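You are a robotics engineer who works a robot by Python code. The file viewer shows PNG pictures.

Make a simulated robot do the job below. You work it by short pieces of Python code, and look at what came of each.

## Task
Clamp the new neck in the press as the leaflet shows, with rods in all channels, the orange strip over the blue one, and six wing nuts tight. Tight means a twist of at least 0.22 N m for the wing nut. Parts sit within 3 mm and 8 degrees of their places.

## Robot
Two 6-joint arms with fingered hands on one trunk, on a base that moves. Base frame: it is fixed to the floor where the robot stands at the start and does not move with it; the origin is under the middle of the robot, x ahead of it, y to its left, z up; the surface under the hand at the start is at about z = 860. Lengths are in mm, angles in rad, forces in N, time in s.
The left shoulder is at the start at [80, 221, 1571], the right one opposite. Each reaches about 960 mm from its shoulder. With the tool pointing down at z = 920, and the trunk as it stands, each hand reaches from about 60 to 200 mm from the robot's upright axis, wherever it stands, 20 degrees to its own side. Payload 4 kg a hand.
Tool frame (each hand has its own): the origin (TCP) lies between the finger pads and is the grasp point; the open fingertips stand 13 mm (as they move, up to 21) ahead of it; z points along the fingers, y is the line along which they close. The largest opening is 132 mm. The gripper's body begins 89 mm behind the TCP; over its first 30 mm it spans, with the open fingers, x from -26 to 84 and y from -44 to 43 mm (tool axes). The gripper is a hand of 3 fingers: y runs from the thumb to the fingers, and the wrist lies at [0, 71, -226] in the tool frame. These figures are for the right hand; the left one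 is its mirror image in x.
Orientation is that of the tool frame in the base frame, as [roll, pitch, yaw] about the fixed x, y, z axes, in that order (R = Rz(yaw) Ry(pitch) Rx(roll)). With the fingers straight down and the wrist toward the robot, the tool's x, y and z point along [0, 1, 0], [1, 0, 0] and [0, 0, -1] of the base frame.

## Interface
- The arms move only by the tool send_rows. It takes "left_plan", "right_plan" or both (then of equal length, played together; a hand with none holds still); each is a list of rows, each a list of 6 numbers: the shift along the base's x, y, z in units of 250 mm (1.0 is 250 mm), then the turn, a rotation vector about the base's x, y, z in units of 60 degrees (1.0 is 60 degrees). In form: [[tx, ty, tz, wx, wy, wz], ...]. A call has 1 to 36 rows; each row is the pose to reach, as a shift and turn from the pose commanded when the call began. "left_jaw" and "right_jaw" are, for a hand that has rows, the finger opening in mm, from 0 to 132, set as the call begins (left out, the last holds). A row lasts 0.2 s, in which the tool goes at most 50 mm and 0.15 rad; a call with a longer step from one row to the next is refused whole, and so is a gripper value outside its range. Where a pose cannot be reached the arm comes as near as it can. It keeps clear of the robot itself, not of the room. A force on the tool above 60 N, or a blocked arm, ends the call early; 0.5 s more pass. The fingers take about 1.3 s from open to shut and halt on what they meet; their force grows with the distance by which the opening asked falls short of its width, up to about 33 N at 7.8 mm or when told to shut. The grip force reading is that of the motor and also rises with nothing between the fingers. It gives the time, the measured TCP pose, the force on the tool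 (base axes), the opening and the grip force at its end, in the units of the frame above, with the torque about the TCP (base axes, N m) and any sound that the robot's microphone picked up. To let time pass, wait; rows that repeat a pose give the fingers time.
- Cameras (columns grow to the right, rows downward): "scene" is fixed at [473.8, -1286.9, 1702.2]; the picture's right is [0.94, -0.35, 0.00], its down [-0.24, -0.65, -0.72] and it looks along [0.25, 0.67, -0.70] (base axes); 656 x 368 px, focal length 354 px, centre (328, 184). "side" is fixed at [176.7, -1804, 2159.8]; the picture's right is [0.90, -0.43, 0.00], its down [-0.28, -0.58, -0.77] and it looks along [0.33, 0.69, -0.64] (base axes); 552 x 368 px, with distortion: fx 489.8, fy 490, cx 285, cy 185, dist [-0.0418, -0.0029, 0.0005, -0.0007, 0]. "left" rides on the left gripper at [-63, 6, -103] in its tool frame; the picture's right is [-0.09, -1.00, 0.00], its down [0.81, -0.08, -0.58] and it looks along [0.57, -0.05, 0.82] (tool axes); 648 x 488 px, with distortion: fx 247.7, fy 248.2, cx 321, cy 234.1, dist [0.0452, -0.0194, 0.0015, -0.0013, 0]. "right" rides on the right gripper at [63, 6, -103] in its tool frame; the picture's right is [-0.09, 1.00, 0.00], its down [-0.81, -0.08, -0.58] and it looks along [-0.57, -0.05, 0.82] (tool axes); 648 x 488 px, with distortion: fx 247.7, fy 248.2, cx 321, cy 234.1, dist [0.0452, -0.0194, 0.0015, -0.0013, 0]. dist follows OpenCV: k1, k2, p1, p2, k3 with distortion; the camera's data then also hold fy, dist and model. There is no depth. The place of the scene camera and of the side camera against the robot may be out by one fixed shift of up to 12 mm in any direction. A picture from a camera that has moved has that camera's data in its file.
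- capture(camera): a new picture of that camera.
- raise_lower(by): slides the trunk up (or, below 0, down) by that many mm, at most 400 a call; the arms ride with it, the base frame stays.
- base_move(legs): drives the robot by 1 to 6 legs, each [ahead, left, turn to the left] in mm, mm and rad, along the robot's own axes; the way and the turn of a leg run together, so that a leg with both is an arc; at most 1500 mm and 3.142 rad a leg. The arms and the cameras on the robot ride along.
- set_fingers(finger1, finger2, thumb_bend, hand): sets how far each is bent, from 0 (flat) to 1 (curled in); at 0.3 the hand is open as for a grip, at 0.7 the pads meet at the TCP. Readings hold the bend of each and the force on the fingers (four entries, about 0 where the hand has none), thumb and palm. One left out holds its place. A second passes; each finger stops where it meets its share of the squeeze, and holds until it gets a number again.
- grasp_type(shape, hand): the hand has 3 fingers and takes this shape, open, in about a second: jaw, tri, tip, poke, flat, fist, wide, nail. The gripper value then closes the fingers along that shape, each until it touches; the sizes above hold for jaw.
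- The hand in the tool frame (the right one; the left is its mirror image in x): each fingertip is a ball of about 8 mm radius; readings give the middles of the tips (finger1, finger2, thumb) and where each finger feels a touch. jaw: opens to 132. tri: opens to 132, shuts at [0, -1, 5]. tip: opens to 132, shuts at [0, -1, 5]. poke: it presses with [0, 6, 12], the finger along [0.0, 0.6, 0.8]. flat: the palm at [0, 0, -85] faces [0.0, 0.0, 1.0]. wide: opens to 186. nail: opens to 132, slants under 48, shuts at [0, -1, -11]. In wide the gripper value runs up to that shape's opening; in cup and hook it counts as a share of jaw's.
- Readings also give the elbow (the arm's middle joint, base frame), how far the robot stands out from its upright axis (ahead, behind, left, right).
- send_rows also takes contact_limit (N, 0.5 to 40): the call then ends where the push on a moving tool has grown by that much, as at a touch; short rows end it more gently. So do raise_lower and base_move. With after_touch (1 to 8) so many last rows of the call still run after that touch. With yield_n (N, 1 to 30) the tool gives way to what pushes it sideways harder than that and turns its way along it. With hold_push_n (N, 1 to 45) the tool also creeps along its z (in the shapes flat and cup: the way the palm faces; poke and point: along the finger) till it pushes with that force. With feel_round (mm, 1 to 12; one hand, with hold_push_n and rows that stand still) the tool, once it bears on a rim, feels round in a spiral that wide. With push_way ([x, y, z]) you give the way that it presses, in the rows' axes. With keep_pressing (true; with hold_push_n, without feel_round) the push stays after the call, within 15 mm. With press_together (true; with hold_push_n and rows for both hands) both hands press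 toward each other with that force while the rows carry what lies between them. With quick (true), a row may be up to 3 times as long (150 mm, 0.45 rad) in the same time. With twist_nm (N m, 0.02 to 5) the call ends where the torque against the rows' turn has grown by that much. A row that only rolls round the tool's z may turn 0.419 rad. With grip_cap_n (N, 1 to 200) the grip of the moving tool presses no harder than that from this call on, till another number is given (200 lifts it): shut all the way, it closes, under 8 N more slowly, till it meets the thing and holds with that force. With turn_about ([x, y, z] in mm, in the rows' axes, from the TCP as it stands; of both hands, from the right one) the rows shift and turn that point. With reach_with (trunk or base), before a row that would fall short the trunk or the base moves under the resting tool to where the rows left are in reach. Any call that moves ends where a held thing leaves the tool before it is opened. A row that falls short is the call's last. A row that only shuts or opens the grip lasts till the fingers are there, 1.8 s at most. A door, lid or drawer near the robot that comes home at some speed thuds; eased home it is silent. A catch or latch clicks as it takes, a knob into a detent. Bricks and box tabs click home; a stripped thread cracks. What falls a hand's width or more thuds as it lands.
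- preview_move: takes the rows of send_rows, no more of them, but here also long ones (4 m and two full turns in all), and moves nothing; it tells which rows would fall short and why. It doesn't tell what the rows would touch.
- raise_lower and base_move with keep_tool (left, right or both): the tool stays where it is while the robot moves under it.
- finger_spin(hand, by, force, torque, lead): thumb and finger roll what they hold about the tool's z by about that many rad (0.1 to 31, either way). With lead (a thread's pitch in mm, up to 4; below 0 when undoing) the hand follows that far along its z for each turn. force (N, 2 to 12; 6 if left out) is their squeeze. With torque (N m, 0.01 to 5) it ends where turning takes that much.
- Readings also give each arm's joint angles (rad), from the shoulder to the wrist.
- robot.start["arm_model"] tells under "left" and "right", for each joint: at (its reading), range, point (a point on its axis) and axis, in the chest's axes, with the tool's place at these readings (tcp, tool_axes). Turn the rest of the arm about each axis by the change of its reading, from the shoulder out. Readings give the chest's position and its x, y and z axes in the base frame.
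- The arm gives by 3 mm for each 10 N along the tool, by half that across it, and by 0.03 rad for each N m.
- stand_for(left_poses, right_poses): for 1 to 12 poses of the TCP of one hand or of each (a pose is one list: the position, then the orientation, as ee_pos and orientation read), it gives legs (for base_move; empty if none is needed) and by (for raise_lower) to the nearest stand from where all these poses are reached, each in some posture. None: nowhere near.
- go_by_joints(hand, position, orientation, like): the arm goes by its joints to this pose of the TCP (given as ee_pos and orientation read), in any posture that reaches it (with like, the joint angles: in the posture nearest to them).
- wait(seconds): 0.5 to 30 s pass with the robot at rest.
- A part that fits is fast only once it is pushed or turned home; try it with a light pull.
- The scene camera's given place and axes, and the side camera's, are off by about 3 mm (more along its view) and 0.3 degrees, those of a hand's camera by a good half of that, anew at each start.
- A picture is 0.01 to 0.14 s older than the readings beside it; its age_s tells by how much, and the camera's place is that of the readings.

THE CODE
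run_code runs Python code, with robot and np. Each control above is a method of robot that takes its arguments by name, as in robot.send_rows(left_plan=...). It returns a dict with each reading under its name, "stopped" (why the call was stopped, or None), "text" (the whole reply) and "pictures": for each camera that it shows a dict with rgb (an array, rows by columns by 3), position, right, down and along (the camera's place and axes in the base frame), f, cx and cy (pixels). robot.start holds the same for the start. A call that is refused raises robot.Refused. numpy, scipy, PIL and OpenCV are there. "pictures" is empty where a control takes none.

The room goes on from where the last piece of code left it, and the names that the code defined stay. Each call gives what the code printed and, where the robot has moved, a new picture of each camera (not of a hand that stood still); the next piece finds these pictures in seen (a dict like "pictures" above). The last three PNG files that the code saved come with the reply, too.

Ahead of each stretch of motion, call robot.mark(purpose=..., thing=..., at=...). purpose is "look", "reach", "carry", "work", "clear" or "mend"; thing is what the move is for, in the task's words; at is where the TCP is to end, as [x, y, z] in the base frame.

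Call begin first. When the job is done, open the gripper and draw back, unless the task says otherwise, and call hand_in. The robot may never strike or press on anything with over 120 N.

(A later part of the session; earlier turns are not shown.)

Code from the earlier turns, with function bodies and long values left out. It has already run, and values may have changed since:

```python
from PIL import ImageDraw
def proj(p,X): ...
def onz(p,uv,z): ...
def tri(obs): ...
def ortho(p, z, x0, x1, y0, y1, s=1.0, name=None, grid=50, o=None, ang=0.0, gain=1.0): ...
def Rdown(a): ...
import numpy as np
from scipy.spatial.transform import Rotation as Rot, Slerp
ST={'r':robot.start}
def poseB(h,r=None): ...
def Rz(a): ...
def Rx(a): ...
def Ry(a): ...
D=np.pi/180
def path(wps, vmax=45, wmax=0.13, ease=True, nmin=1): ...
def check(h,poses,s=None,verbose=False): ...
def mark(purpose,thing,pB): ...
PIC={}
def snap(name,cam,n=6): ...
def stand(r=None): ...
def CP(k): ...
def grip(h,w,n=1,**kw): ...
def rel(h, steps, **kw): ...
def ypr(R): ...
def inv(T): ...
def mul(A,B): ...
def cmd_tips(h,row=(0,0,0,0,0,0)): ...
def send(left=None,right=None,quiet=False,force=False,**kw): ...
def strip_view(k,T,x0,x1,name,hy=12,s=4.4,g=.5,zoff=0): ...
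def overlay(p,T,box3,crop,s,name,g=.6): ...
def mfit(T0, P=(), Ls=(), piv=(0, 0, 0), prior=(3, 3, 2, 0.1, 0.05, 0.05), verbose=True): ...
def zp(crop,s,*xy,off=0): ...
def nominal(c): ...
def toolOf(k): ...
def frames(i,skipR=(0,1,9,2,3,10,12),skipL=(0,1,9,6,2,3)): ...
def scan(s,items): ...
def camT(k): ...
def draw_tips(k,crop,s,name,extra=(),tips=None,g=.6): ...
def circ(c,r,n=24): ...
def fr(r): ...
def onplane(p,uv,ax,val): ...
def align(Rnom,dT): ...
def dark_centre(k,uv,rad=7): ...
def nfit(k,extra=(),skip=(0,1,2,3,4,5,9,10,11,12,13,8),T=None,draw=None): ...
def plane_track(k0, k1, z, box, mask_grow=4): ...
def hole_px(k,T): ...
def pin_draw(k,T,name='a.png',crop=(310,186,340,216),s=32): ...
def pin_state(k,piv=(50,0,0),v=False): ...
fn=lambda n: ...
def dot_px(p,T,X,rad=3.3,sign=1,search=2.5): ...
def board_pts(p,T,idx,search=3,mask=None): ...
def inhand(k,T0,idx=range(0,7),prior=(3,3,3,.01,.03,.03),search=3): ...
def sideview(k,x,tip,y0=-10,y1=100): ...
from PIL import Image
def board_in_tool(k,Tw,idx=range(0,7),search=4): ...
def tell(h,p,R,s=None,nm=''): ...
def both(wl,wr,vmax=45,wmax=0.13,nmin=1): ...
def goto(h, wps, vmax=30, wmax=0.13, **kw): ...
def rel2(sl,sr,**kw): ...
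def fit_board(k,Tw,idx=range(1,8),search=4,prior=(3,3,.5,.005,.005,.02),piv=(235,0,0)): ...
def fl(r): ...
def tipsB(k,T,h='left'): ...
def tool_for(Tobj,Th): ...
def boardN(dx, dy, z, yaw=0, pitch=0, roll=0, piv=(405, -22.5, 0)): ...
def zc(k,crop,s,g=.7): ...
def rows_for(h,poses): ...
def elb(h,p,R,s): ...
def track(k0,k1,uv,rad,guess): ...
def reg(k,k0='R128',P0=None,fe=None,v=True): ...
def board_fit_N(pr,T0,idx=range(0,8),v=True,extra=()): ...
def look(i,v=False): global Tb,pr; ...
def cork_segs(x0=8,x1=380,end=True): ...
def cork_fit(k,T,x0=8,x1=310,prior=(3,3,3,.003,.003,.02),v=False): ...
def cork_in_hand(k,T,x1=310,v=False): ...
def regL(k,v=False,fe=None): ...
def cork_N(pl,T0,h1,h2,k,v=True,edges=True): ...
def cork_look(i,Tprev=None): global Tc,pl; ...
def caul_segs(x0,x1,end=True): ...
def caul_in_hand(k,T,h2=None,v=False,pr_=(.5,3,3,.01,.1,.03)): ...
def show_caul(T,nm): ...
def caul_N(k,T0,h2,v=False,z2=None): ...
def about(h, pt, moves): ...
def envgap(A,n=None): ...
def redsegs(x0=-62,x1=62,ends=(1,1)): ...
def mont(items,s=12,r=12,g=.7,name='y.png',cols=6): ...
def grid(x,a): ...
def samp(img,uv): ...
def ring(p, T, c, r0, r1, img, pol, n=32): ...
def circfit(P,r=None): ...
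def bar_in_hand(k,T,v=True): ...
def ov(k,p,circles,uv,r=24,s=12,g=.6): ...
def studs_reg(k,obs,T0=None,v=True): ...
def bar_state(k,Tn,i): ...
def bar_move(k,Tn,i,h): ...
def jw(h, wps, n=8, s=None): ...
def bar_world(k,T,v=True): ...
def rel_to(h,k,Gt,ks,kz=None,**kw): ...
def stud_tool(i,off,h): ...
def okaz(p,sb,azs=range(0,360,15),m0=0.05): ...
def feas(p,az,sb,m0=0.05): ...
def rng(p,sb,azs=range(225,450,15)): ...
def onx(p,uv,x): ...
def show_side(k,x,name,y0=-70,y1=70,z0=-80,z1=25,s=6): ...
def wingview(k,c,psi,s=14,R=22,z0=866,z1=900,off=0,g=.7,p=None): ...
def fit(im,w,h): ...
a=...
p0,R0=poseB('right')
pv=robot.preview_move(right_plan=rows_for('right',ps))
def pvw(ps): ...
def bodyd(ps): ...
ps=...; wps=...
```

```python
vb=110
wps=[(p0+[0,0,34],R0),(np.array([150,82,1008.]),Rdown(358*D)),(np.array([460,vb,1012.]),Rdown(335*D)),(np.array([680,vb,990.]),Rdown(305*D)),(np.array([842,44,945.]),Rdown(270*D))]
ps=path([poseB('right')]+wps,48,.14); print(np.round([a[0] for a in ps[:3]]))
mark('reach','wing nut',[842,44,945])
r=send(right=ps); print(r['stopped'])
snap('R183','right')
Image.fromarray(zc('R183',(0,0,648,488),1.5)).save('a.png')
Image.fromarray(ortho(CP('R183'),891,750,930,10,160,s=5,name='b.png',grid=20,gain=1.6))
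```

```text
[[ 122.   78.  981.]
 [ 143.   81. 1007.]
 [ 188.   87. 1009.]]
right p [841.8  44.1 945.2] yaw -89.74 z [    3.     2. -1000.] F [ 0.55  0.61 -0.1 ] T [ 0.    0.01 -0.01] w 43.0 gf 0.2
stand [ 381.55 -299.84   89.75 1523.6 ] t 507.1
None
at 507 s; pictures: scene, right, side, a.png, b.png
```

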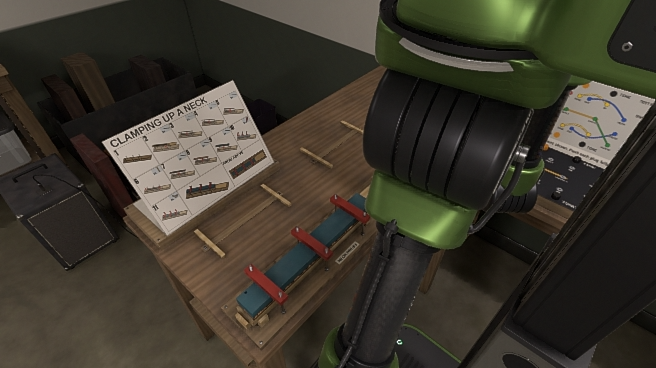

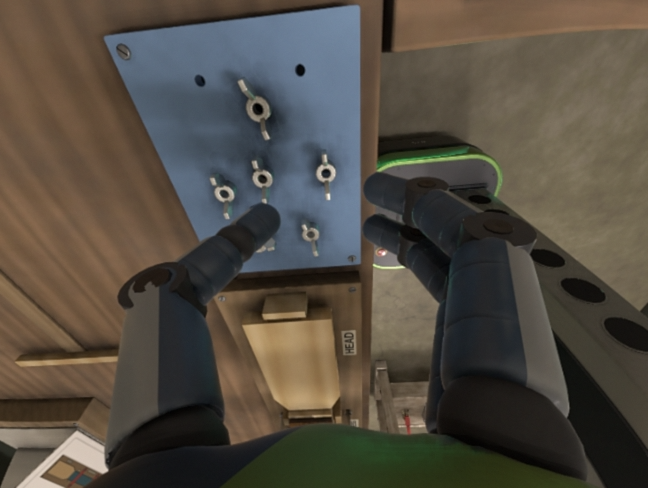

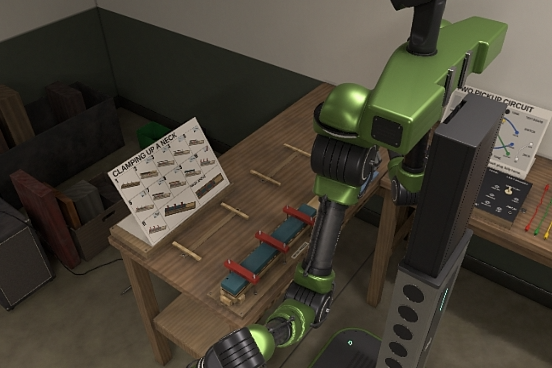

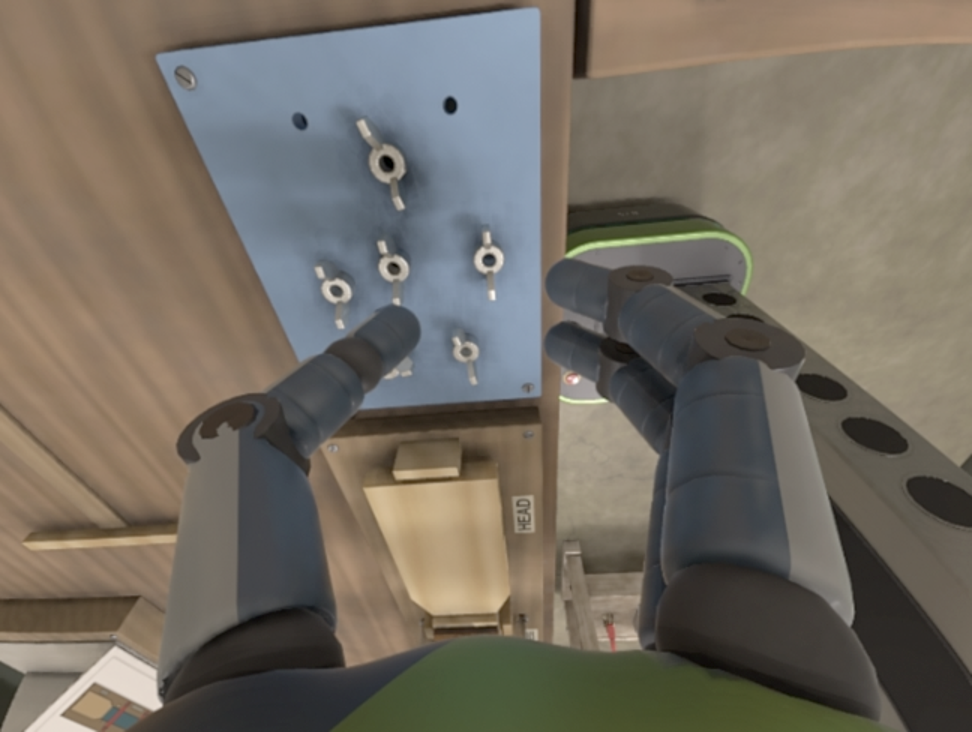

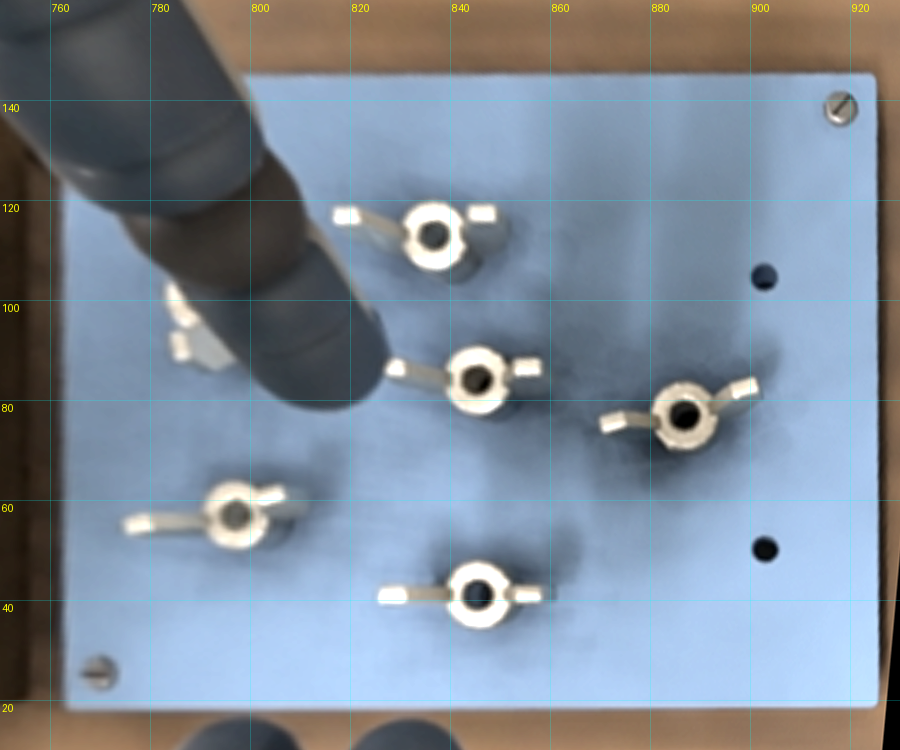

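```python
def f_ortho(k,z,pts): 
    p=CP(k); return [proj(p,np.array([a,b,z],float)) for a,b in pts]
o183=lambda x,y:(750+x/5,160-y/5)
F={}
F['R183']={'C':f_ortho('R183',891,[o183(478,595),o183(393,595),o183(527,595)]),'B':f_ortho('R183',891,[o183(478,380),o183(395,368),o183(527,367)]),'A':f_ortho('R183',891,[o183(434,235),o183(347,216),o183(483,214)]),'D':f_ortho('R183',891,[o183(236,514),o183(138,524),o183(272,495)]),'F':f_ortho('R183',891,[o183(685,415),o183(613,422),o183(744,387)])}
F['R177']={'C':f_ortho('R177',893.5,[o183(483,493),o183(401,584),o183(530,584)]),'B':f_ortho('R177',893.5,[o183(483,287),o183(400,360),o183(531,360)]),'A':f_ortho('R177',893.5,[o183(442,149),o183(356,211),o183(488,209)]),'D':f_ortho('R177',893.5,[o183(251,415),o183(149,516),o183(276,487)])}
F['R178']={'C':f_ortho('R178',893.5,[o183(480,470),o183(392,579),o183(521,579)]),'B':f_ortho('R178',893.5,[o183(479,267),o183(391,356),o183(525,357)]),'A':f_ortho('R178',893.5,[o183(439,132),o183(350,207),o183(480,206)]),'D':f_ortho('R178',893.5,[o183(253,396),o183(141,516),o183(271,483)])}
for n in 'CBAD':
    for j in range(3):
        print(n,j,[ (np.round(X,1).tolist(),e) for X,e in [tri([(CP('R183'),F['R183'][n][j]),(CP(k),F[k][n][j])]) for k in ('R177','R178')]])
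# plate screw / corner
for nm,a,b,c in [('screw',o183(99,674),o183(125,492),o183(137,454)),('corner',o183(64,709),o183(93,532),o183(108,490))]:
    print(nm,[tri([(CP('R183'),f_ortho('R183',891,[a])[0]),(CP(k),f_ortho(k,893.5,[q])[0])]) for k,q in (('R177',b),('R178',c))])
```

```text
C 0 [([842.6, 41.1, 883.5], [0.13, 0.13]), ([841.6, 41.2, 883.2], [0.93, 0.93])]
C 1 [([829.5, 41.0, 892.5], [0.13, 0.13]), ([828.3, 41.0, 892.0], [0.77, 0.77])]
C 2 [([855.8, 41.0, 892.5], [0.1, 0.1]), ([854.7, 41.0, 892.0], [1.02, 1.02])]
B 0 [([842.6, 86.2, 883.6], [0.13, 0.13]), ([841.5, 86.4, 883.1], [1.04, 1.04])]
B 1 [([829.5, 86.0, 892.3], [0.14, 0.14]), ([828.3, 86.3, 892.0], [1.03, 1.03])]
B 2 [([855.9, 86.2, 892.5], [0.01, 0.01]), ([855.2, 86.3, 892.3], [0.63, 0.63])]
A 0 [([833.6, 116.4, 883.8], [0.0, 0.0]), ([832.5, 116.8, 883.4], [0.86, 0.86])]
A 1 [([820.3, 116.1, 892.4], [0.14, 0.14]), ([819.5, 116.4, 892.1], [0.48, 0.48])]
A 2 [([847.1, 116.5, 892.4], [0.01, 0.01]), ([846.2, 116.8, 892.2], [0.8, 0.8])]
D 0 [([791.9, 58.1, 883.5], [0.1, 0.1]), ([791.0, 58.3, 883.4], [0.75, 0.75])]
D 1 [([778.9, 55.0, 892.6], [0.01, 0.01]), ([777.9, 55.2, 892.5], [0.68, 0.68])]
D 2 [([804.9, 60.8, 892.4], [0.4, 0.4]), ([804.0, 61.0, 892.1], [0.91, 0.91])]
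screw [(array([755.44,  23.9 , 874.84]), [0.32, 0.32]), (array([753.99,  23.95, 874.35]), [1.11, 1.11])]
corner [(array([748.77,  16.29, 875.76]), [0.16, 0.16]), (array([747.22,  16.24, 874.94]), [0.76, 0.76])]
at 507 s; pictures: none, as the robot has not moved
```

```python
HB,HW=883.5,892.4
for n in 'CBADF':
    p=CP('R183'); c=onz(p,F['R183'][n][0],HB); a=onz(p,F['R183'][n][1],HW); b=onz(p,F['R183'][n][2],HW)
    print(n,c,(a+b)/2,np.degrees(np.arctan2(*(b-a)[1::-1])),np.linalg.norm(b-a))
def nut_tool(c,az,z,tilt=3,yo=2.1):
    R=Rdown(az*D)@Rx(-tilt*D); P=np.array([c[0],c[1],z],float)-R@np.array([0,yo,4.5])   # z = height of the ball centres
    return P,R
G=nut_tool((842.6,41.1),270,897); print(G[0])
mark('reach','wing nut',G[0])
r=send(right=path([poseB('right'),G],12,.1),right_jaw=20)
snap('R184','right'); print(r['right_fingertips'])
Image.fromarray(zc('R184',(230,130,430,290),5)).save('a.png')
```

```text
C [842.71  41.14 883.5 ] [842.57  40.97 892.4 ] -1.701171185824177e-12 26.56365290618328
B [842.71  86.17 883.5 ] [842.77  86.07 892.4 ] 0.4340506314516519 26.16793135844148
A [833.49 116.54 883.5 ] [833.65 116.3  892.4 ] 0.8425242613988879 26.963040418482766
D [792.02  58.1  883.5 ] [792.02  57.92 892.4 ] 12.211508376532302 27.178611719092395
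F [886.07  78.84 883.5 ] [885.89  78.74 892.4 ] 14.958636073874615 26.87983672829672
[842.6   43.43 901.38]
right p [842.65  42.51 902.6 ] yaw -90.16 z [   6.  -53. -999.] F [ 0.19  0.35 -0.2 ] T [-0.02  0.02 -0.03] w 21.0 gf 0.0
stand [ 381.47 -299.79   89.75 1523.6 ] t 508.7
[[12.1, 17.3, 4.6], [-11.7, 17.8, 4.9], [0.2, -19.3, 4.2]]
at 509 s; pictures: scene, right, side, a.png
```

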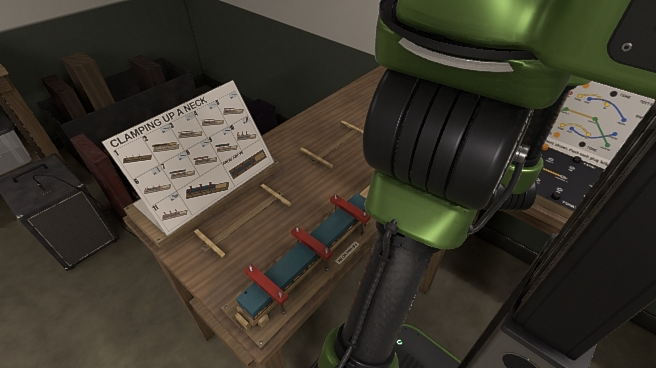

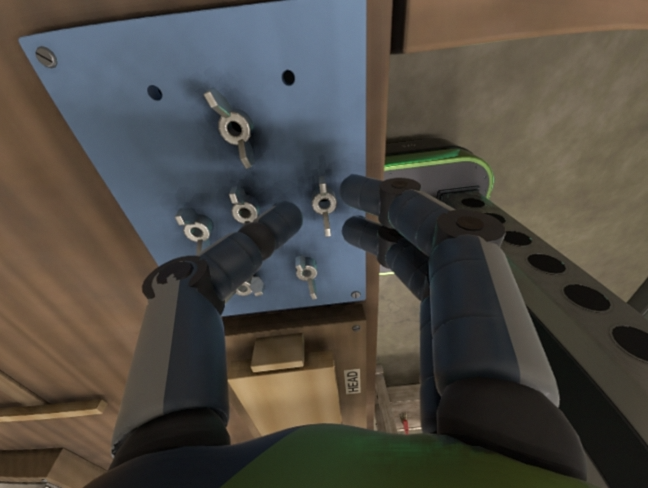

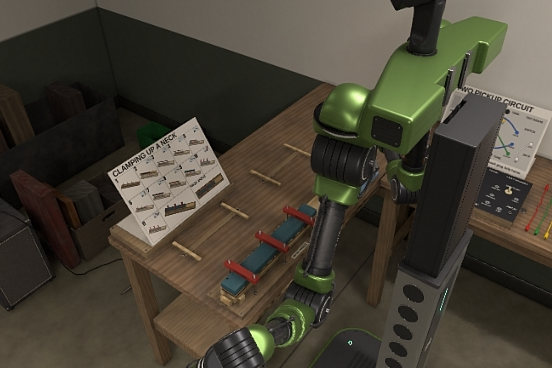

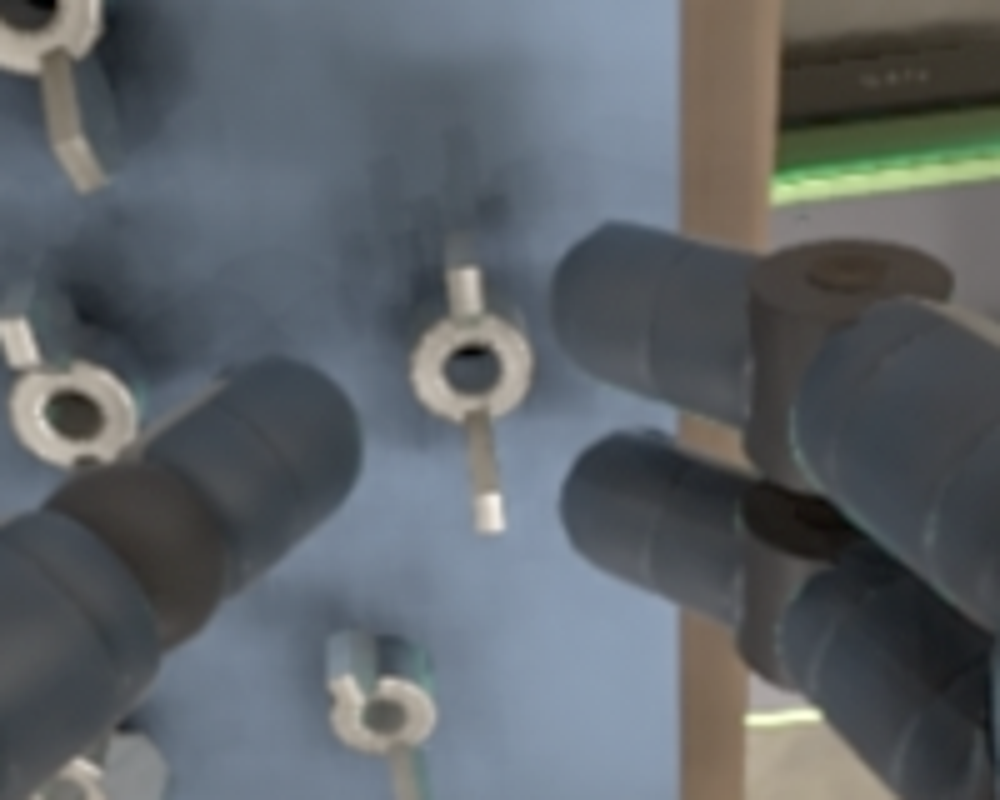

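```python
WH=8.9; WR=13.3; BH=9.0
def nut_lines():
    t=np.linspace(0,2*np.pi,37); L=[np.c_[6.65*np.cos(t),6.65*np.sin(t),0*t],np.c_[3.2*np.cos(t),3.2*np.sin(t),0*t]]
    for s in (1,-1):
        L.append(np.array([[s*10.8,1.4,WH],[s*15.8,1.4,WH],[s*15.8,-1.4,WH],[s*10.8,-1.4,WH],[s*10.8,1.4,WH]]))
        for y in (1.4,-1.4): L.append(np.array([[s*10.8,y,WH],[s*6,y,0]]))
    return L
def nutov(k,T,p=None,s=12,r=34,g=.7,extra=(),lines=True):
    p=p or CP(k); c=proj(p,T[0]+T[1]@[0,0,3]); x0,y0=int(c[0])-r,int(c[1])-r
    P=np.pad(PIC[k]['rgb'],((60,60),(60,60),(0,0)),'edge')[y0+60:y0+60+2*r,x0+60:x0+60+2*r]
    I=Image.fromarray((255*(P/255.)**g).astype(np.uint8)).resize((2*r*s,)*2,Image.BICUBIC); d=ImageDraw.Draw(I,'RGBA')
    if lines:
        for L in nut_lines():
            uv=(proj(p,T[0]+L@T[1].T)-[x0,y0]+.5)*s; d.line([tuple(a) for a in uv],fill=(0,255,0,170))
    for L in extra:
        uv=(proj(p,np.array(L,float))-[x0,y0]+.5)*s; d.line([tuple(a) for a in uv],fill=(255,60,60,200))
    for x in range((x0//10+1)*10,x0+2*r,10): d.text(((x-x0+.5)*s,2),'|%d'%x,fill=(255,255,0,255))
    for y in range((y0//10+1)*10,y0+2*r,10): d.text((0,(y-y0+.5)*s-5),'-%d'%y,fill=(255,255,0,255))
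    return np.array(I)
NP=[(0,0,0),(WR,0,WH),(-WR,0,WH)]
def nut_fit(k,T,uvs,prior=(5,5,.5,.003,.003,.3),p=None,v=False):
    p=p or CP(k); return mfit(T,[(p,a,np.array(u,float),.25) for a,u in zip(NP,uvs) if u is not None],prior=prior,verbose=v)
TC=nut_fit('R184',(np.array([842.6,41.1,HB]),Rz(0)),[(324.0,203.2),(322.6,187.6),(327.2,232.0)],v=True); print(TC[0],ypr(TC[1]))
Image.fromarray(nutov('R184',TC)).save('a.png')
print(tri([(CP('R183'),F['R183']['C'][0]),(CP('R184'),(324.0,203.2))]))
```

```text
res/sig [-0.   0.2  0.1  0.6 -0.1 -1. ] 
  dx [ 0.07 -0.49  0.31] drot [-0.    0.04  0.01]  sd [0.25 0.08 0.44 0.17 0.17 0.4 ]
[842.67  40.61 883.81] [ 0.01  0.04 -0.  ]
(array([843.64,  40.86, 885.76]), [0.24, 0.24])
at 509 s; pictures: a.png
```

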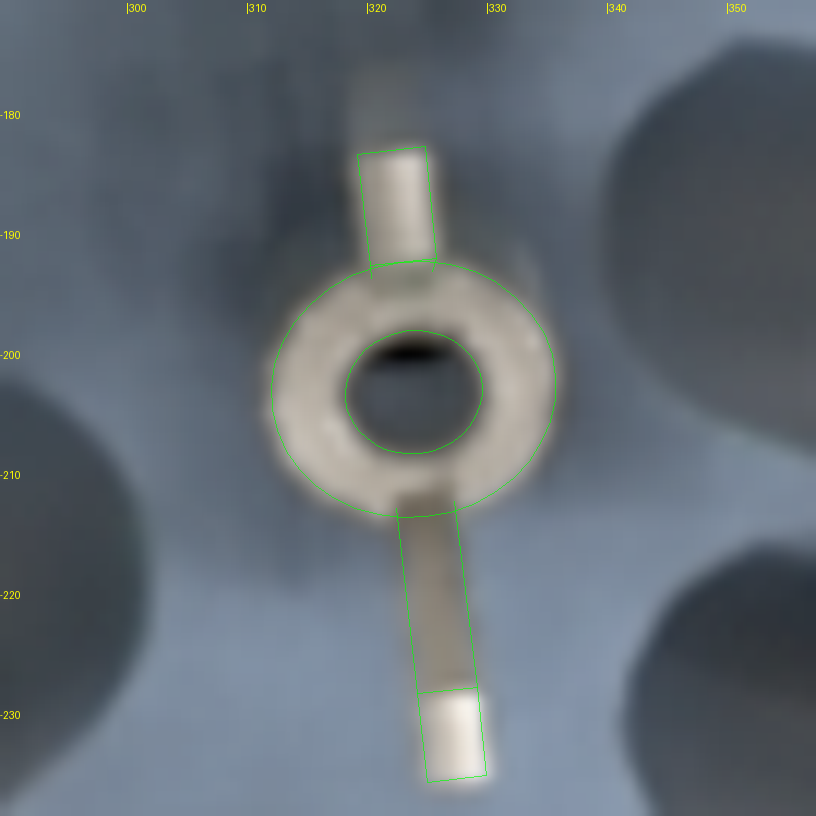

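```python
mark('reach','wing nut',[842.7,43,889])
r=rel('right',[[0,.4,-z] for z in (4,8,10.5,12,13.3,14.5,15.7,17)],contact_limit=2)
snap('R185','right'); print(r['right_fingertips'],r['right_finger forces'],r.get('right_touch'))
pc=CP('R185'); Image.fromarray(nutov('R185',TC,r=44,s=9)).save('a.png')
G=toolOf('R185'); print(mul(inv(G),TC)[0])
```

```text
STOPPED: stopped in row 7 (right hand): the force on the tool changed by as much as was asked; the commanded pose now lies on the row's line, as far along as the tool got
right p [843.57  45.08 889.7 ] yaw -90.21 z [   5.  -54. -999.] F [0.  0.  0.3] T [ 0.03  0.02 -0.01] w 20.3 gf 0.0
stand [ 381.51 -299.71   89.75 1523.6 ] t 510.6
[[12.1, 17.3, 4.6], [-11.7, 17.8, 4.9], [0.2, -19.3, 4.2]] [0.0, 0.0, 0.0, 0.1, 0.5, 0.0] [None, None, [-4.0, -21.7, 15.2]]
[-0.2   3.16  4.91]
at 511 s; pictures: scene, right, side, a.png
```

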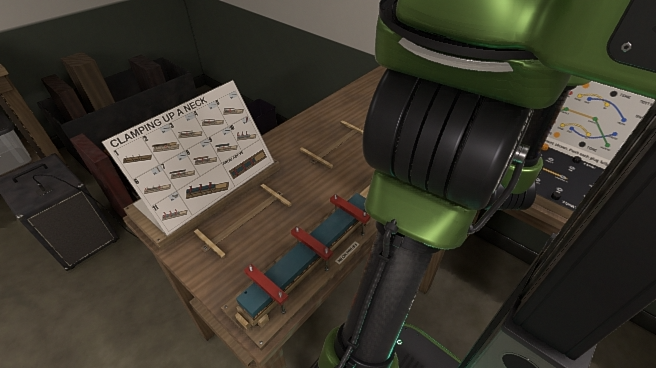

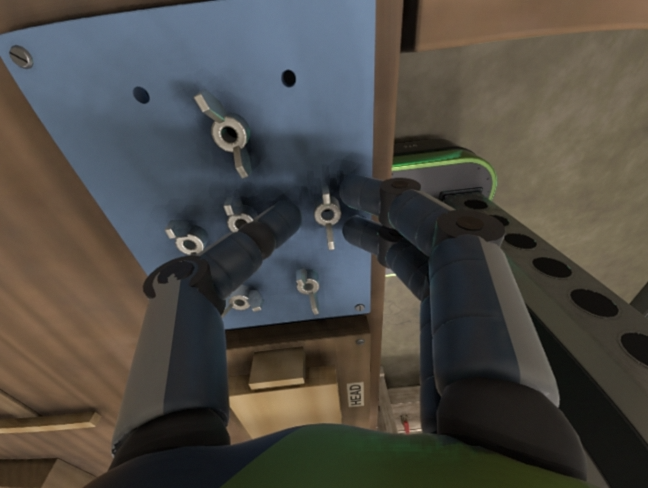

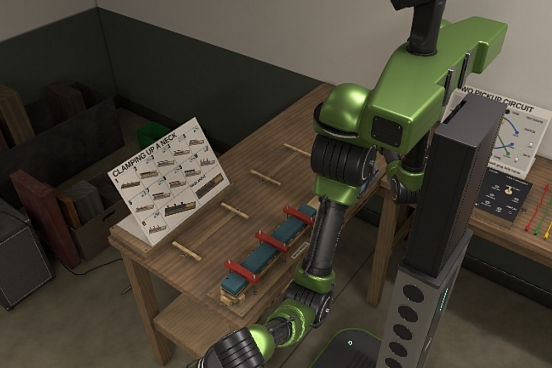

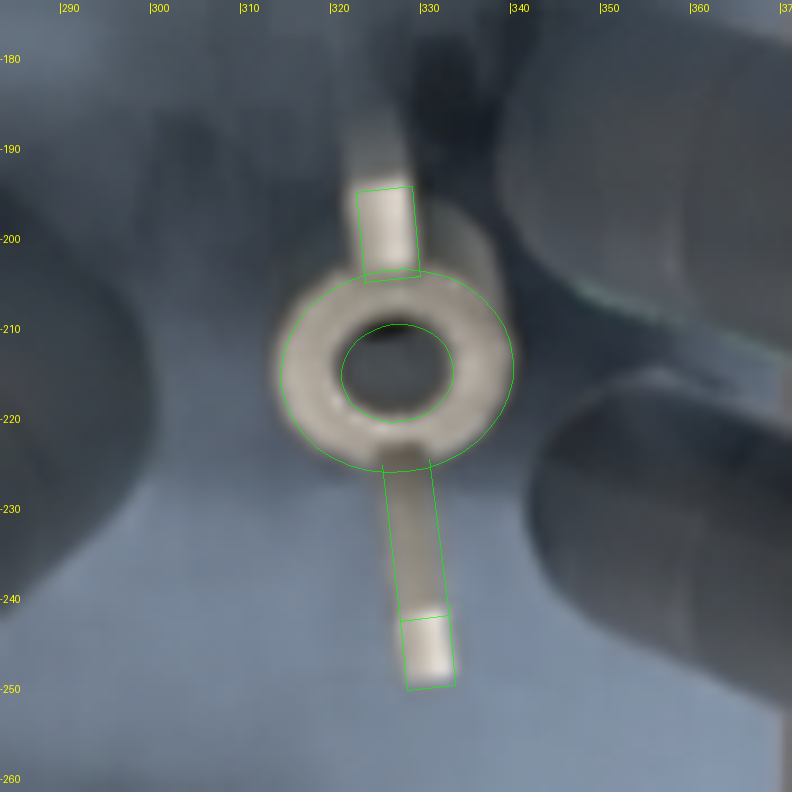

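```python
mark('reach','wing nut',[842.7,43,890])
r=rel('right',[[0,-1.0,.3]],right_jaw=14)
r=grip('right',0,n=2,grip_cap_n=7)
snap('R186','right')
Image.fromarray(nutov('R186',TC,r=44,s=9)).save('a.png')
G=toolOf('R186'); print(mul(inv(G),TC)[0])
```

```text
right p [842.56  44.26 890.6 ] yaw -90.21 z [   5.  -51. -999.] F [ 0.85 -0.11  3.2 ] T [-0.03 -0.02  0.01] w 12.6 gf 0.0
stand [ 381.28 -299.92   89.75 1523.7 ] t 511.3
right p [842.51  43.95 890.2 ] yaw -90.22 z [   7.  -52. -999.] F [-0.54 -0.16  0.8 ] T [-0.01 -0.02 -0.01] w 3.0 gf 3.1
stand [ 381.37 -299.97   89.75 1523.6 ] t 513.2
  tips [[11.9, 4.5, 5.2], [-11.8, 10.0, 5.0], [0.4, -10.2, 3.4]] ff [1.2, 1.5, 0.1, 0.0, 1.8, 0.0] touch [[7.3, 1.3, 9.4], [-6.3, 5.9, 6.2], [-0.2, -3.6, 5.6]]
[-0.52  1.34  6.43]
at 513 s; pictures: scene, right, side, a.png
```

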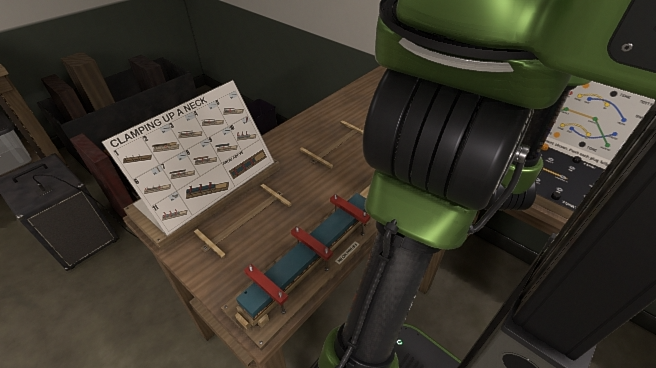

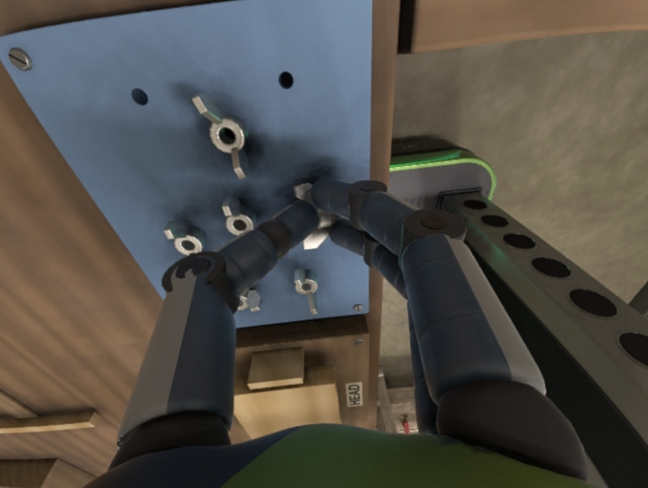

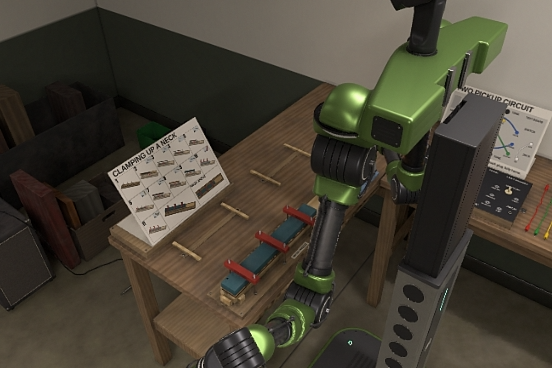

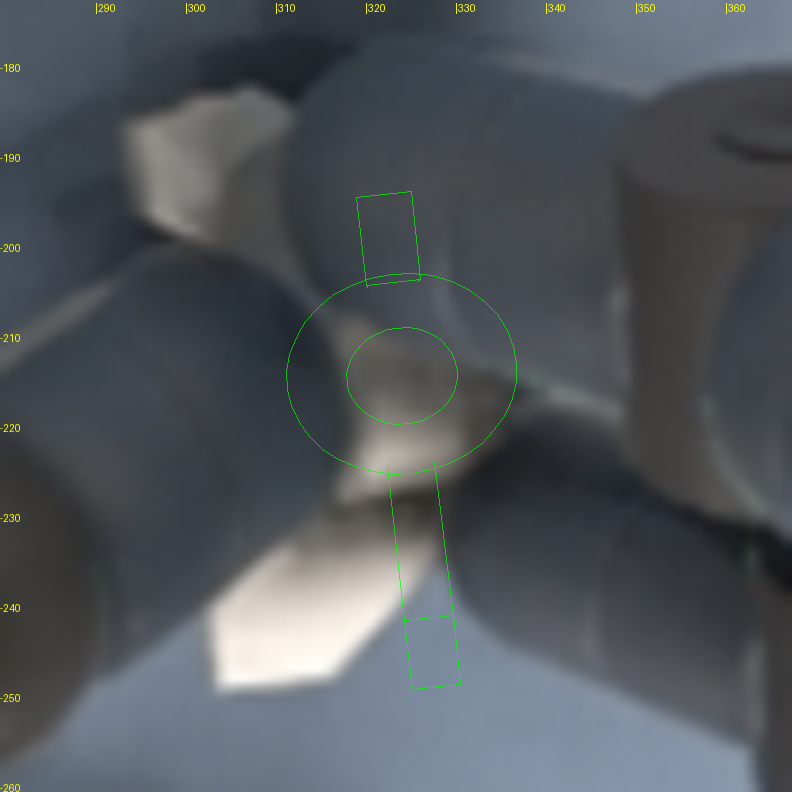

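```python
snap('R187','right',12)
Image.fromarray(nutov('R187',TC,r=44,s=11,g=.55,lines=False)).save('a.png')
snap('L187','left'); snap('S187','scene'); snap('D187','side')
for k in ('L187','S187','D187'): print(k,proj(CP(k),np.array([842.6,41,884.])))
print(ST['r']['text'])
```

```text
L187 [200.97 430.5 ]
S187 [433.26 163.08]
D187 [364.96 177.85]
clock: 513.2
left_ee_pos: [249.3, -1302.2, 1145.6]
left_orientation: [-3.141, 0.003, 1.006]
left_force: [0.1, 0.2, 0.3]
left_mean force: [-0.14, -0.13, -0.06]
left_torque: [0.01, 0.02, -0.02]
left_width: 71.1
left_finger_force: 0.1
left_shape: jaw
left_bend: [0.49, 0.48, 0.48]
left_finger forces: [0.1, 0.0, 0.0, 0.0, 0.0, 0.1]
left_fingertips: [[-12.8, 42.9, 5.4], [12.1, 43.6, 4.3], [-0.4, -45.5, 4.6]]
left_joint angles: [1.712, 0.335, 0.0, 1.927, 0.675, -1.878, 2.288]
left_elbow: [544.9, -1169.9, 1184.4]
right_ee_pos: [1150.5, -526.4, 890.2]
right_orientation: [3.09, -0.007, 0.487]
right_force: [-0.4, -0.4, 0.8]
right_mean force: [0.02, 0.2, 0.75]
right_torque: [0.0, -0.02, -0.01]
right_width: 3.0
right_finger_force: 3.1
right_shape: jaw
right_bend: [0.72, 0.69, 0.68]
right_finger forces: [1.2, 1.5, 0.1, 0.0, 1.8, 0.0]
right_fingertips: [[11.9, 4.5, 5.2], [-11.8, 10.0, 5.0], [0.4, -10.2, 3.4]]
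right_touch: [[7.3, 1.3, 9.4], [-6.3, 5.9, 6.2], [-0.2, -3.6, 5.6]]
right_joint angles: [0.867, -0.178, 0.0, 1.773, 0.515, -1.189, 2.176]
right_elbow: [1050.9, -896.9, 1146.6]
right joints allow a turn about the tool's z of: [0.524, -1.222]
trunk travel left (down, up): [-777.0, 63.0]
robot x, y, heading: [903.8, -1043.4, 2.057]
stands out: [402.0, 290.0, 779.0, 549.0]
chest position: [902.7, -1044.5, 1523.6]
chest axes: [[-0.4672, 0.8841, -0.0005], [-0.8841, -0.4672, -0.0009], [-0.001, 0.0, 1.0]]
at 513 s; pictures: a.png
```

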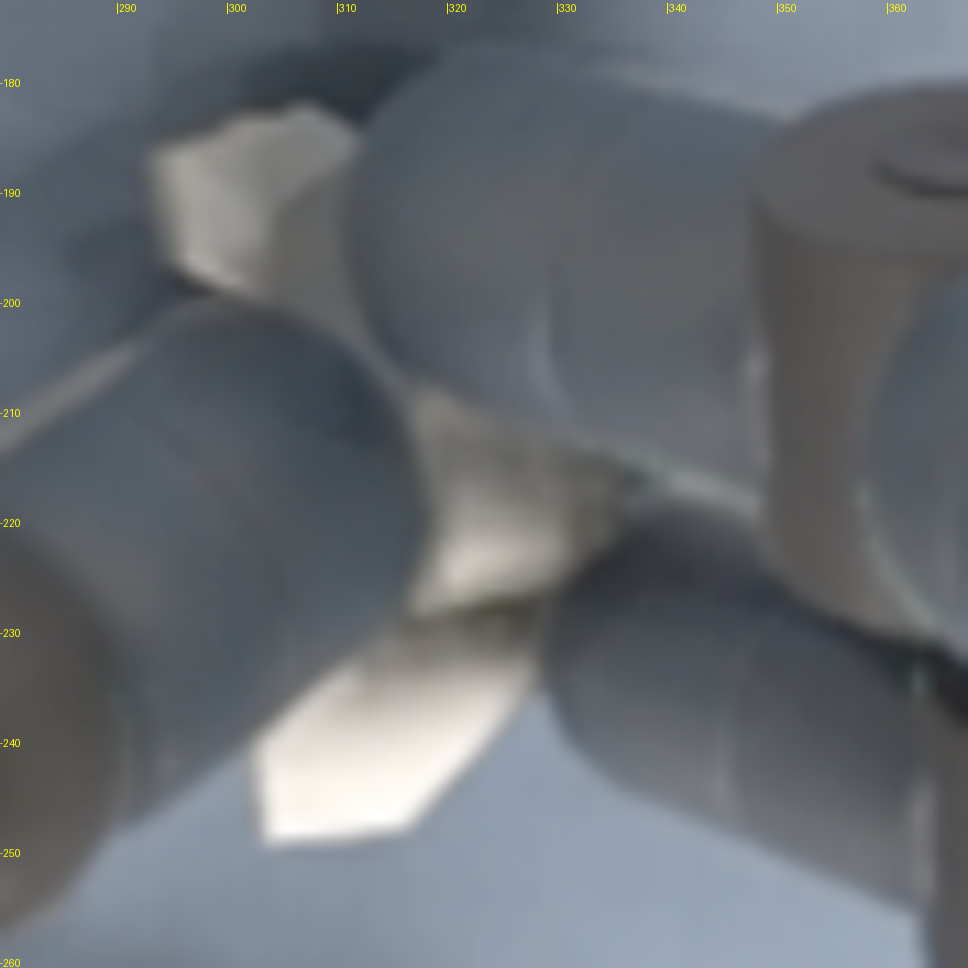

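```python
WO=np.array([[6,0],[10.8,8.9],[15.8,8.9],[16.5,2.5],[10.5,-6.5],[6,-6.5]])
def nut_full():
    t=np.linspace(0,2*np.pi,37); L=[np.c_[6.65*np.cos(t),6.65*np.sin(t),0*t+z] for z in (0,-9.6)]
    for s in (1,-1):
        for y in (1.4,-1.4): L.append(np.c_[s*WO[:,0],0*WO[:,0]+y,WO[:,1]])
    return L
p=CP('R187')
obs=[((-10.8,-1.4,8.9),(302.5,239.5)),((-15.8,-1.4,8.9),(303.3,249)),((-16.5,-1.4,2.5),(316.5,247.5)),((15.8,1.4,8.9),(293.3,186.5)),((16.5,1.4,2.5),(306.5,182)),((10.8,-1.4,8.9),(299,198.5))]
for th in (40,70):
    T0=(np.array([842.6,45,881.]),Rx(-th*D))
    T=mfit(T0,[(p,a,np.array(u,float),.6) for a,u in obs],prior=(5,8,4,.6,.3,.3),verbose=True); print(T[0],ypr(T[1]),'axis',T[1][:,2])
TT=T
G=toolOf('R187'); Ti=inv(T)
for a,b in zip(ST['r']['right_touch'],ST['r']['right_fingertips']): print('touch',Ti[0]+Ti[1]@(G[0]+G[1]@a),'ball',Ti[0]+Ti[1]@(G[0]+G[1]@b))
print('lowest',min((T[0]+L@T[1].T)[:,2].min() for L in nut_full()))
Image.fromarray(nutov('R187',T,r=44,s=11,g=.55,lines=False,extra=[T[0]+L@T[1].T for L in nut_full()])).save('a.png')
```

```text
res/sig [ 0.8  1.1  1.3  0.1 -1.6 -1.1  1.5 -0.3  0.2  0.7 -2.1 -0.7] 
  dx [ 2.74 -4.72  5.35] drot [-25.01   7.67   7.61]  sd [0.97 1.16 1.11 3.8  1.63 2.41]
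[845.34  44.82 888.13] [ -1.46  10.62 -65.22] axis [0.1  0.91 0.41]
  res/sig [ 0.7  1.2  1.2  0.2 -1.5 -1.1  1.4 -0.4  0.3  0.6 -2.1 -0.6] 
  dx [ 2.99 -7.19  2.37] drot [4.46 5.15 8.7 ]  sd [1.01 1.62 0.45 3.79 1.1  2.69]
[845.59  44.76 888.57] [ -1.49  10.   -65.66] axis [0.1  0.91 0.41]
touch [ 6.27  4.4  -6.55] ball [10.09 -1.45 -7.06]
touch [ -7.62   1.55 -10.47] ball [-13.19  -0.55 -14.08]
touch [-1.85  4.48 -1.19] ball [-1.74  5.5   5.71]
lowest 878.5944919161922
at 513 s; pictures: a.png
```

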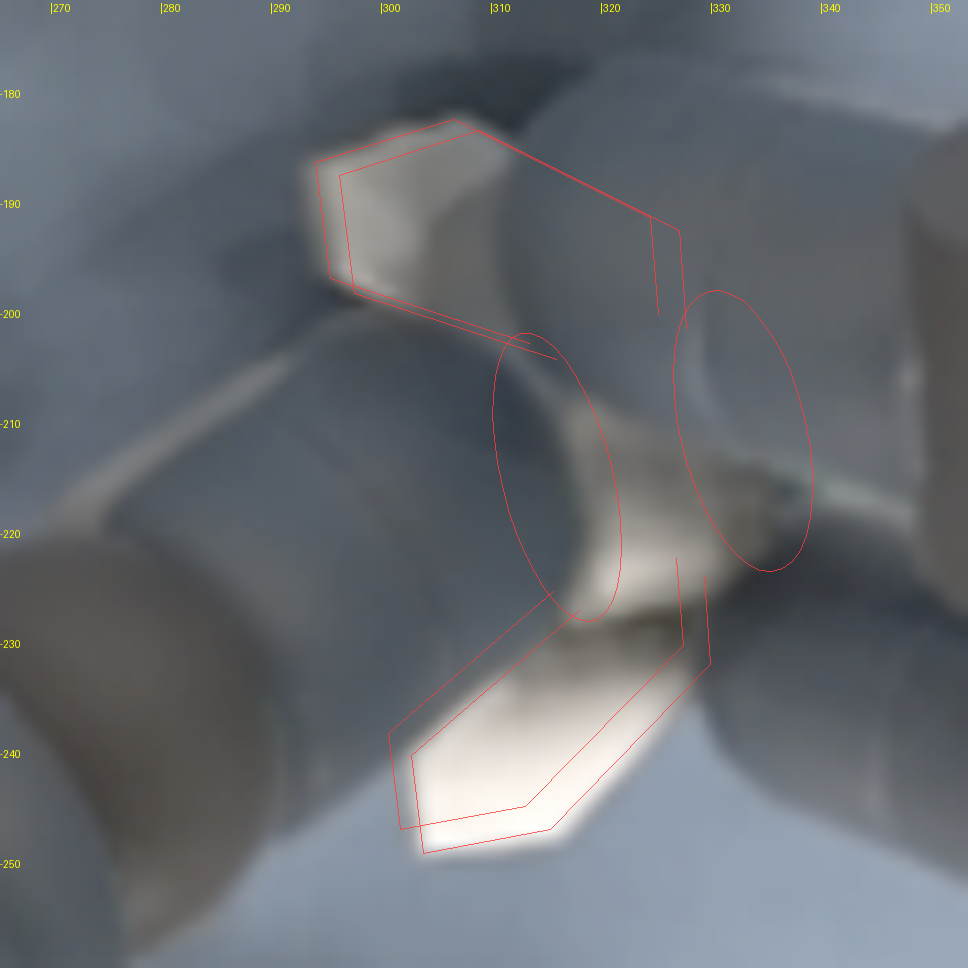

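```python
from scipy.optimize import least_squares
def polyd(P,Q):
    # signed distance of 2D points to convex-ish polygon
    P=np.atleast_2d(P); d=np.full(len(P),1e9); ins=np.ones(len(P),bool); A=np.sum(Q[:,0]*np.roll(Q[:,1],-1)-Q[:,1]*np.roll(Q[:,0],-1))
    for a,b in zip(Q,np.roll(Q,-1,0)):
        e=b-a; t=np.clip((P-a)@e/(e@e),0,1); d=np.minimum(d,np.linalg.norm(P-a-t[:,None]*e,axis=1))
        ins&=np.sign(A)*(e[0]*(P[:,1]-a[1])-e[1]*(P[:,0]-a[0]))>=0
    return np.where(ins,-d,d)
def ext(a,b): return np.hypot(np.maximum(a,0),np.maximum(b,0))+np.minimum(np.maximum(a,b),0)
def nut_sdf(P):
    P=np.atleast_2d(P); db=ext(np.hypot(P[:,0],P[:,1])-6.65,np.abs(P[:,2]+4.8)-4.8)
    dw=ext(polyd(np.c_[np.abs(P[:,0]),P[:,2]],WO),np.abs(P[:,1])-1.4); return np.minimum(db,dw)
G=toolOf('R187'); tc=np.array(ST['r']['right_touch']); bc=np.array(ST['r']['right_fingertips'])
NPTS=np.concatenate(nut_full())
def res(x):
    T=(x[:3],Rot.from_rotvec(x[3:]).as_matrix()); Ti=inv(T)
    o=[(proj(p,T[0]+T[1]@np.array(a))-u)/.8 for a,u in obs]
    o.append(nut_sdf((G[0]+tc@G[1].T-T[0])@T[1])/.7); o.append((nut_sdf((G[0]+bc@G[1].T-T[0])@T[1])-7.5)/.7)
    o.append([min(0,(T[0]+NPTS@T[1].T)[:,2].min()-873.3)/.3])
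    return np.concatenate(o)
for th in (50,70,95):
  for z in (879,883):
    so=least_squares(res,np.r_[842.6,46,z,-th*D,0,0]); x=so.x; T=(x[:3],Rot.from_rotvec(x[3:]).as_matrix())
    print(round(so.cost,1),T[0],ypr(T[1]),'low',round((T[0]+NPTS@T[1].T)[:,2].min(),1))
print(np.round(so.fun,1))
TT=T; Ti=inv(T)
for a,b in zip(tc,bc): print('touch',Ti[0]+Ti[1]@(G[0]+G[1]@a),'ball',Ti[0]+Ti[1]@(G[0]+G[1]@b))
Image.fromarray(nutov('R187',T,r=44,s=11,g=.55,lines=False,extra=[T[0]+L@T[1].T for L in nut_full()])).save('a.png')
```

```text
9.3 [842.95  45.49 884.01] [ -1.06  17.24 -60.23] low 873.6
9.3 [842.95  45.49 884.01] [ -1.06  17.24 -60.23] low 873.6
9.3 [842.95  45.49 884.01] [ -1.06  17.24 -60.23] low 873.6
9.3 [842.95  45.49 884.01] [ -1.06  17.24 -60.23] low 873.6
9.3 [842.95  45.49 884.01] [ -1.06  17.24 -60.23] low 873.6
9.3 [842.95  45.49 884.01] [ -1.06  17.24 -60.23] low 873.6
[ 0.8  0.1  1.2 -0.3 -1.7 -0.8  1.2  0.1 -1.   1.7 -1.2 -1.4  0.6  0.   0.4 -1.2 -1.3 -0.6  0. ]
touch [ 8.22 -1.79 -4.59] ball [11.34 -8.05 -4.36]
touch [-5.72 -3.4  -9.01] ball [-11.33  -5.19 -12.73]
touch [-0.07 -0.28  0.27] ball [-0.16  1.38  7.05]
at 513 s; pictures: a.png
```

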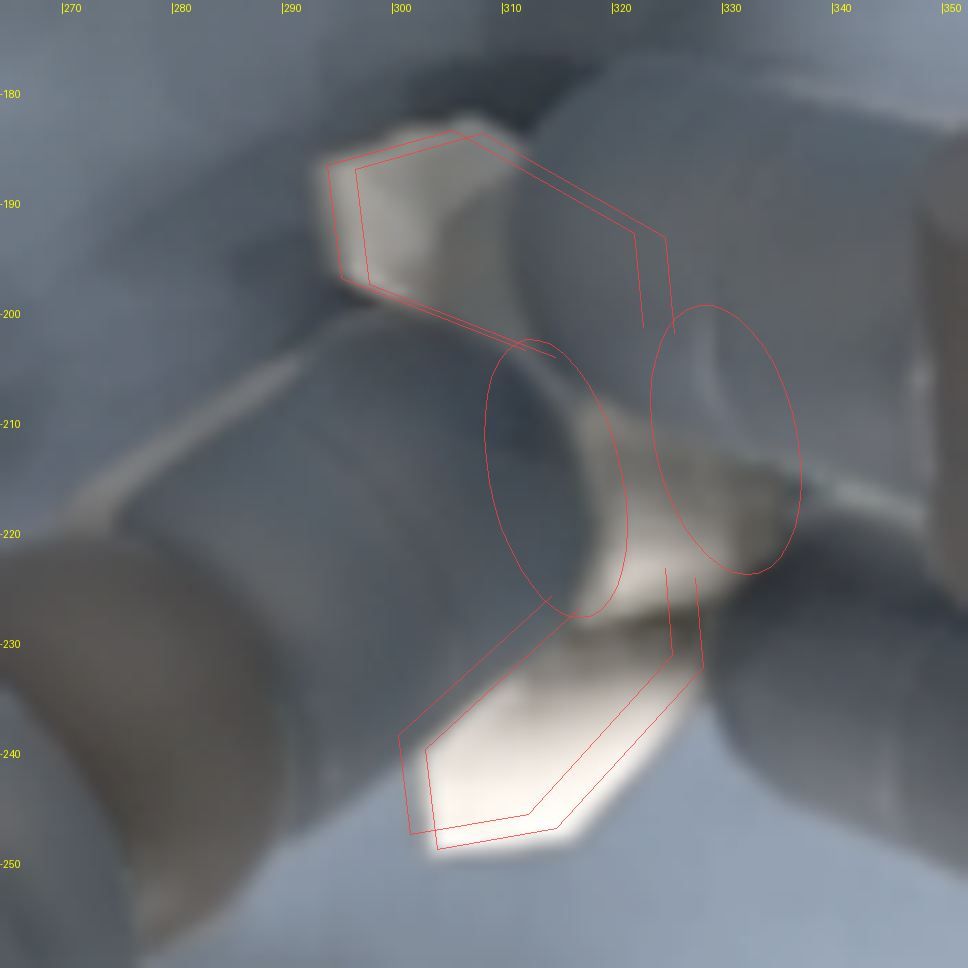

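```python
G=toolOf('R187'); NH=mul(inv(G),TT); NPt=NH[0]+NPTS@NH[1].T
def finger_low(R,op=0):
    o=[]
    for b,sg in zip(bc,(1,1,-1)):
        b=b+[0,sg*op,0]
        pts=[(b,8),(b+[4,sg*2.3,10.5],0),(b+[-4,sg*2.3,10.5],0),(b+[0,sg*15,-15],9.5),(b+[0,sg*30,-47],11.5)]
        o.append(min((R@q)[2]-rr for q,rr in pts))
    return np.array(o)
for fx in (25,30,35,40,45):
    o=[]
    for fy in (10,0,-8,-16):
        R=Ry(fy*D)@Rx(fx*D)@G[1]; ax=R@NH[1][:,2]; low=(NPt@R.T)[:,2].min()
        o.append('fy%d tilt %.0f drop %.1f/%.1f'%(fy,np.degrees(np.arccos(ax[2])),low-finger_low(R).min(),low-finger_low(R,2).min()))
    print(fx,o)
for yw in (0,15,30):
  for c in ((842,45),(860,45)):
    R=Rz(yw*D)@Rx(40*D)@G[1]; P=np.array([c[0],c[1],892.]); e,m,sl,q=elb('right',P,R,stand()); print(yw,c,int(np.hypot(e[0],e[1]+170)),round(m,2),round(sl),np.round(q,2),pvw(path([poseB('right'),(P,R)],10,.1)))
```

```text
25 ['fy10 tilt 41 drop 3.8/4.6', 'fy0 tilt 37 drop 3.1/3.9', 'fy-8 tilt 36 drop 5.2/5.9', 'fy-16 tilt 36 drop 6.8/7.6']
30 ['fy10 tilt 37 drop 4.3/5.2', 'fy0 tilt 33 drop 4.0/4.9', 'fy-8 tilt 31 drop 6.1/7.0', 'fy-16 tilt 31 drop 7.7/8.6']
35 ['fy10 tilt 33 drop 4.6/5.7', 'fy0 tilt 28 drop 4.9/6.0', 'fy-8 tilt 26 drop 7.0/8.0', 'fy-16 tilt 26 drop 8.6/9.6']
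40 ['fy10 tilt 29 drop 4.9/6.1', 'fy0 tilt 23 drop 5.7/6.9', 'fy-8 tilt 21 drop 7.8/9.0', 'fy-16 tilt 22 drop 9.4/10.6']
45 ['fy10 tilt 25 drop 5.2/6.5', 'fy0 tilt 19 drop 6.5/7.8', 'fy-8 tilt 16 drop 8.6/9.9', 'fy-16 tilt 17 drop 10.1/11.4']
0 (842, 45) 274 0.6 166 [ 1.27 -0.29  0.    1.6   1.41 -1.22  1.37] every row is in reach
0 (860, 45) 287 0.58 158 [ 1.29 -0.25  0.    1.56  1.41 -1.24  1.37] every row is in reach
15 (842, 45) 312 0.5 142 [ 1.3  -0.16  0.    1.49  1.35 -1.5   1.33] every row is in reach
15 (860, 45) 327 0.49 132 [ 1.31 -0.12  0.    1.44  1.34 -1.52  1.33] every row is in reach
30 (842, 45) 355 0.27 114 [ 1.28 -0.03  0.    1.35  1.29 -1.73  1.28] every row is in reach
30 (860, 45) 370 0.26 104 [ 1.29  0.02  0.    1.3   1.28 -1.74  1.27] every row is in reach
at 513 s; pictures: scene, side
```

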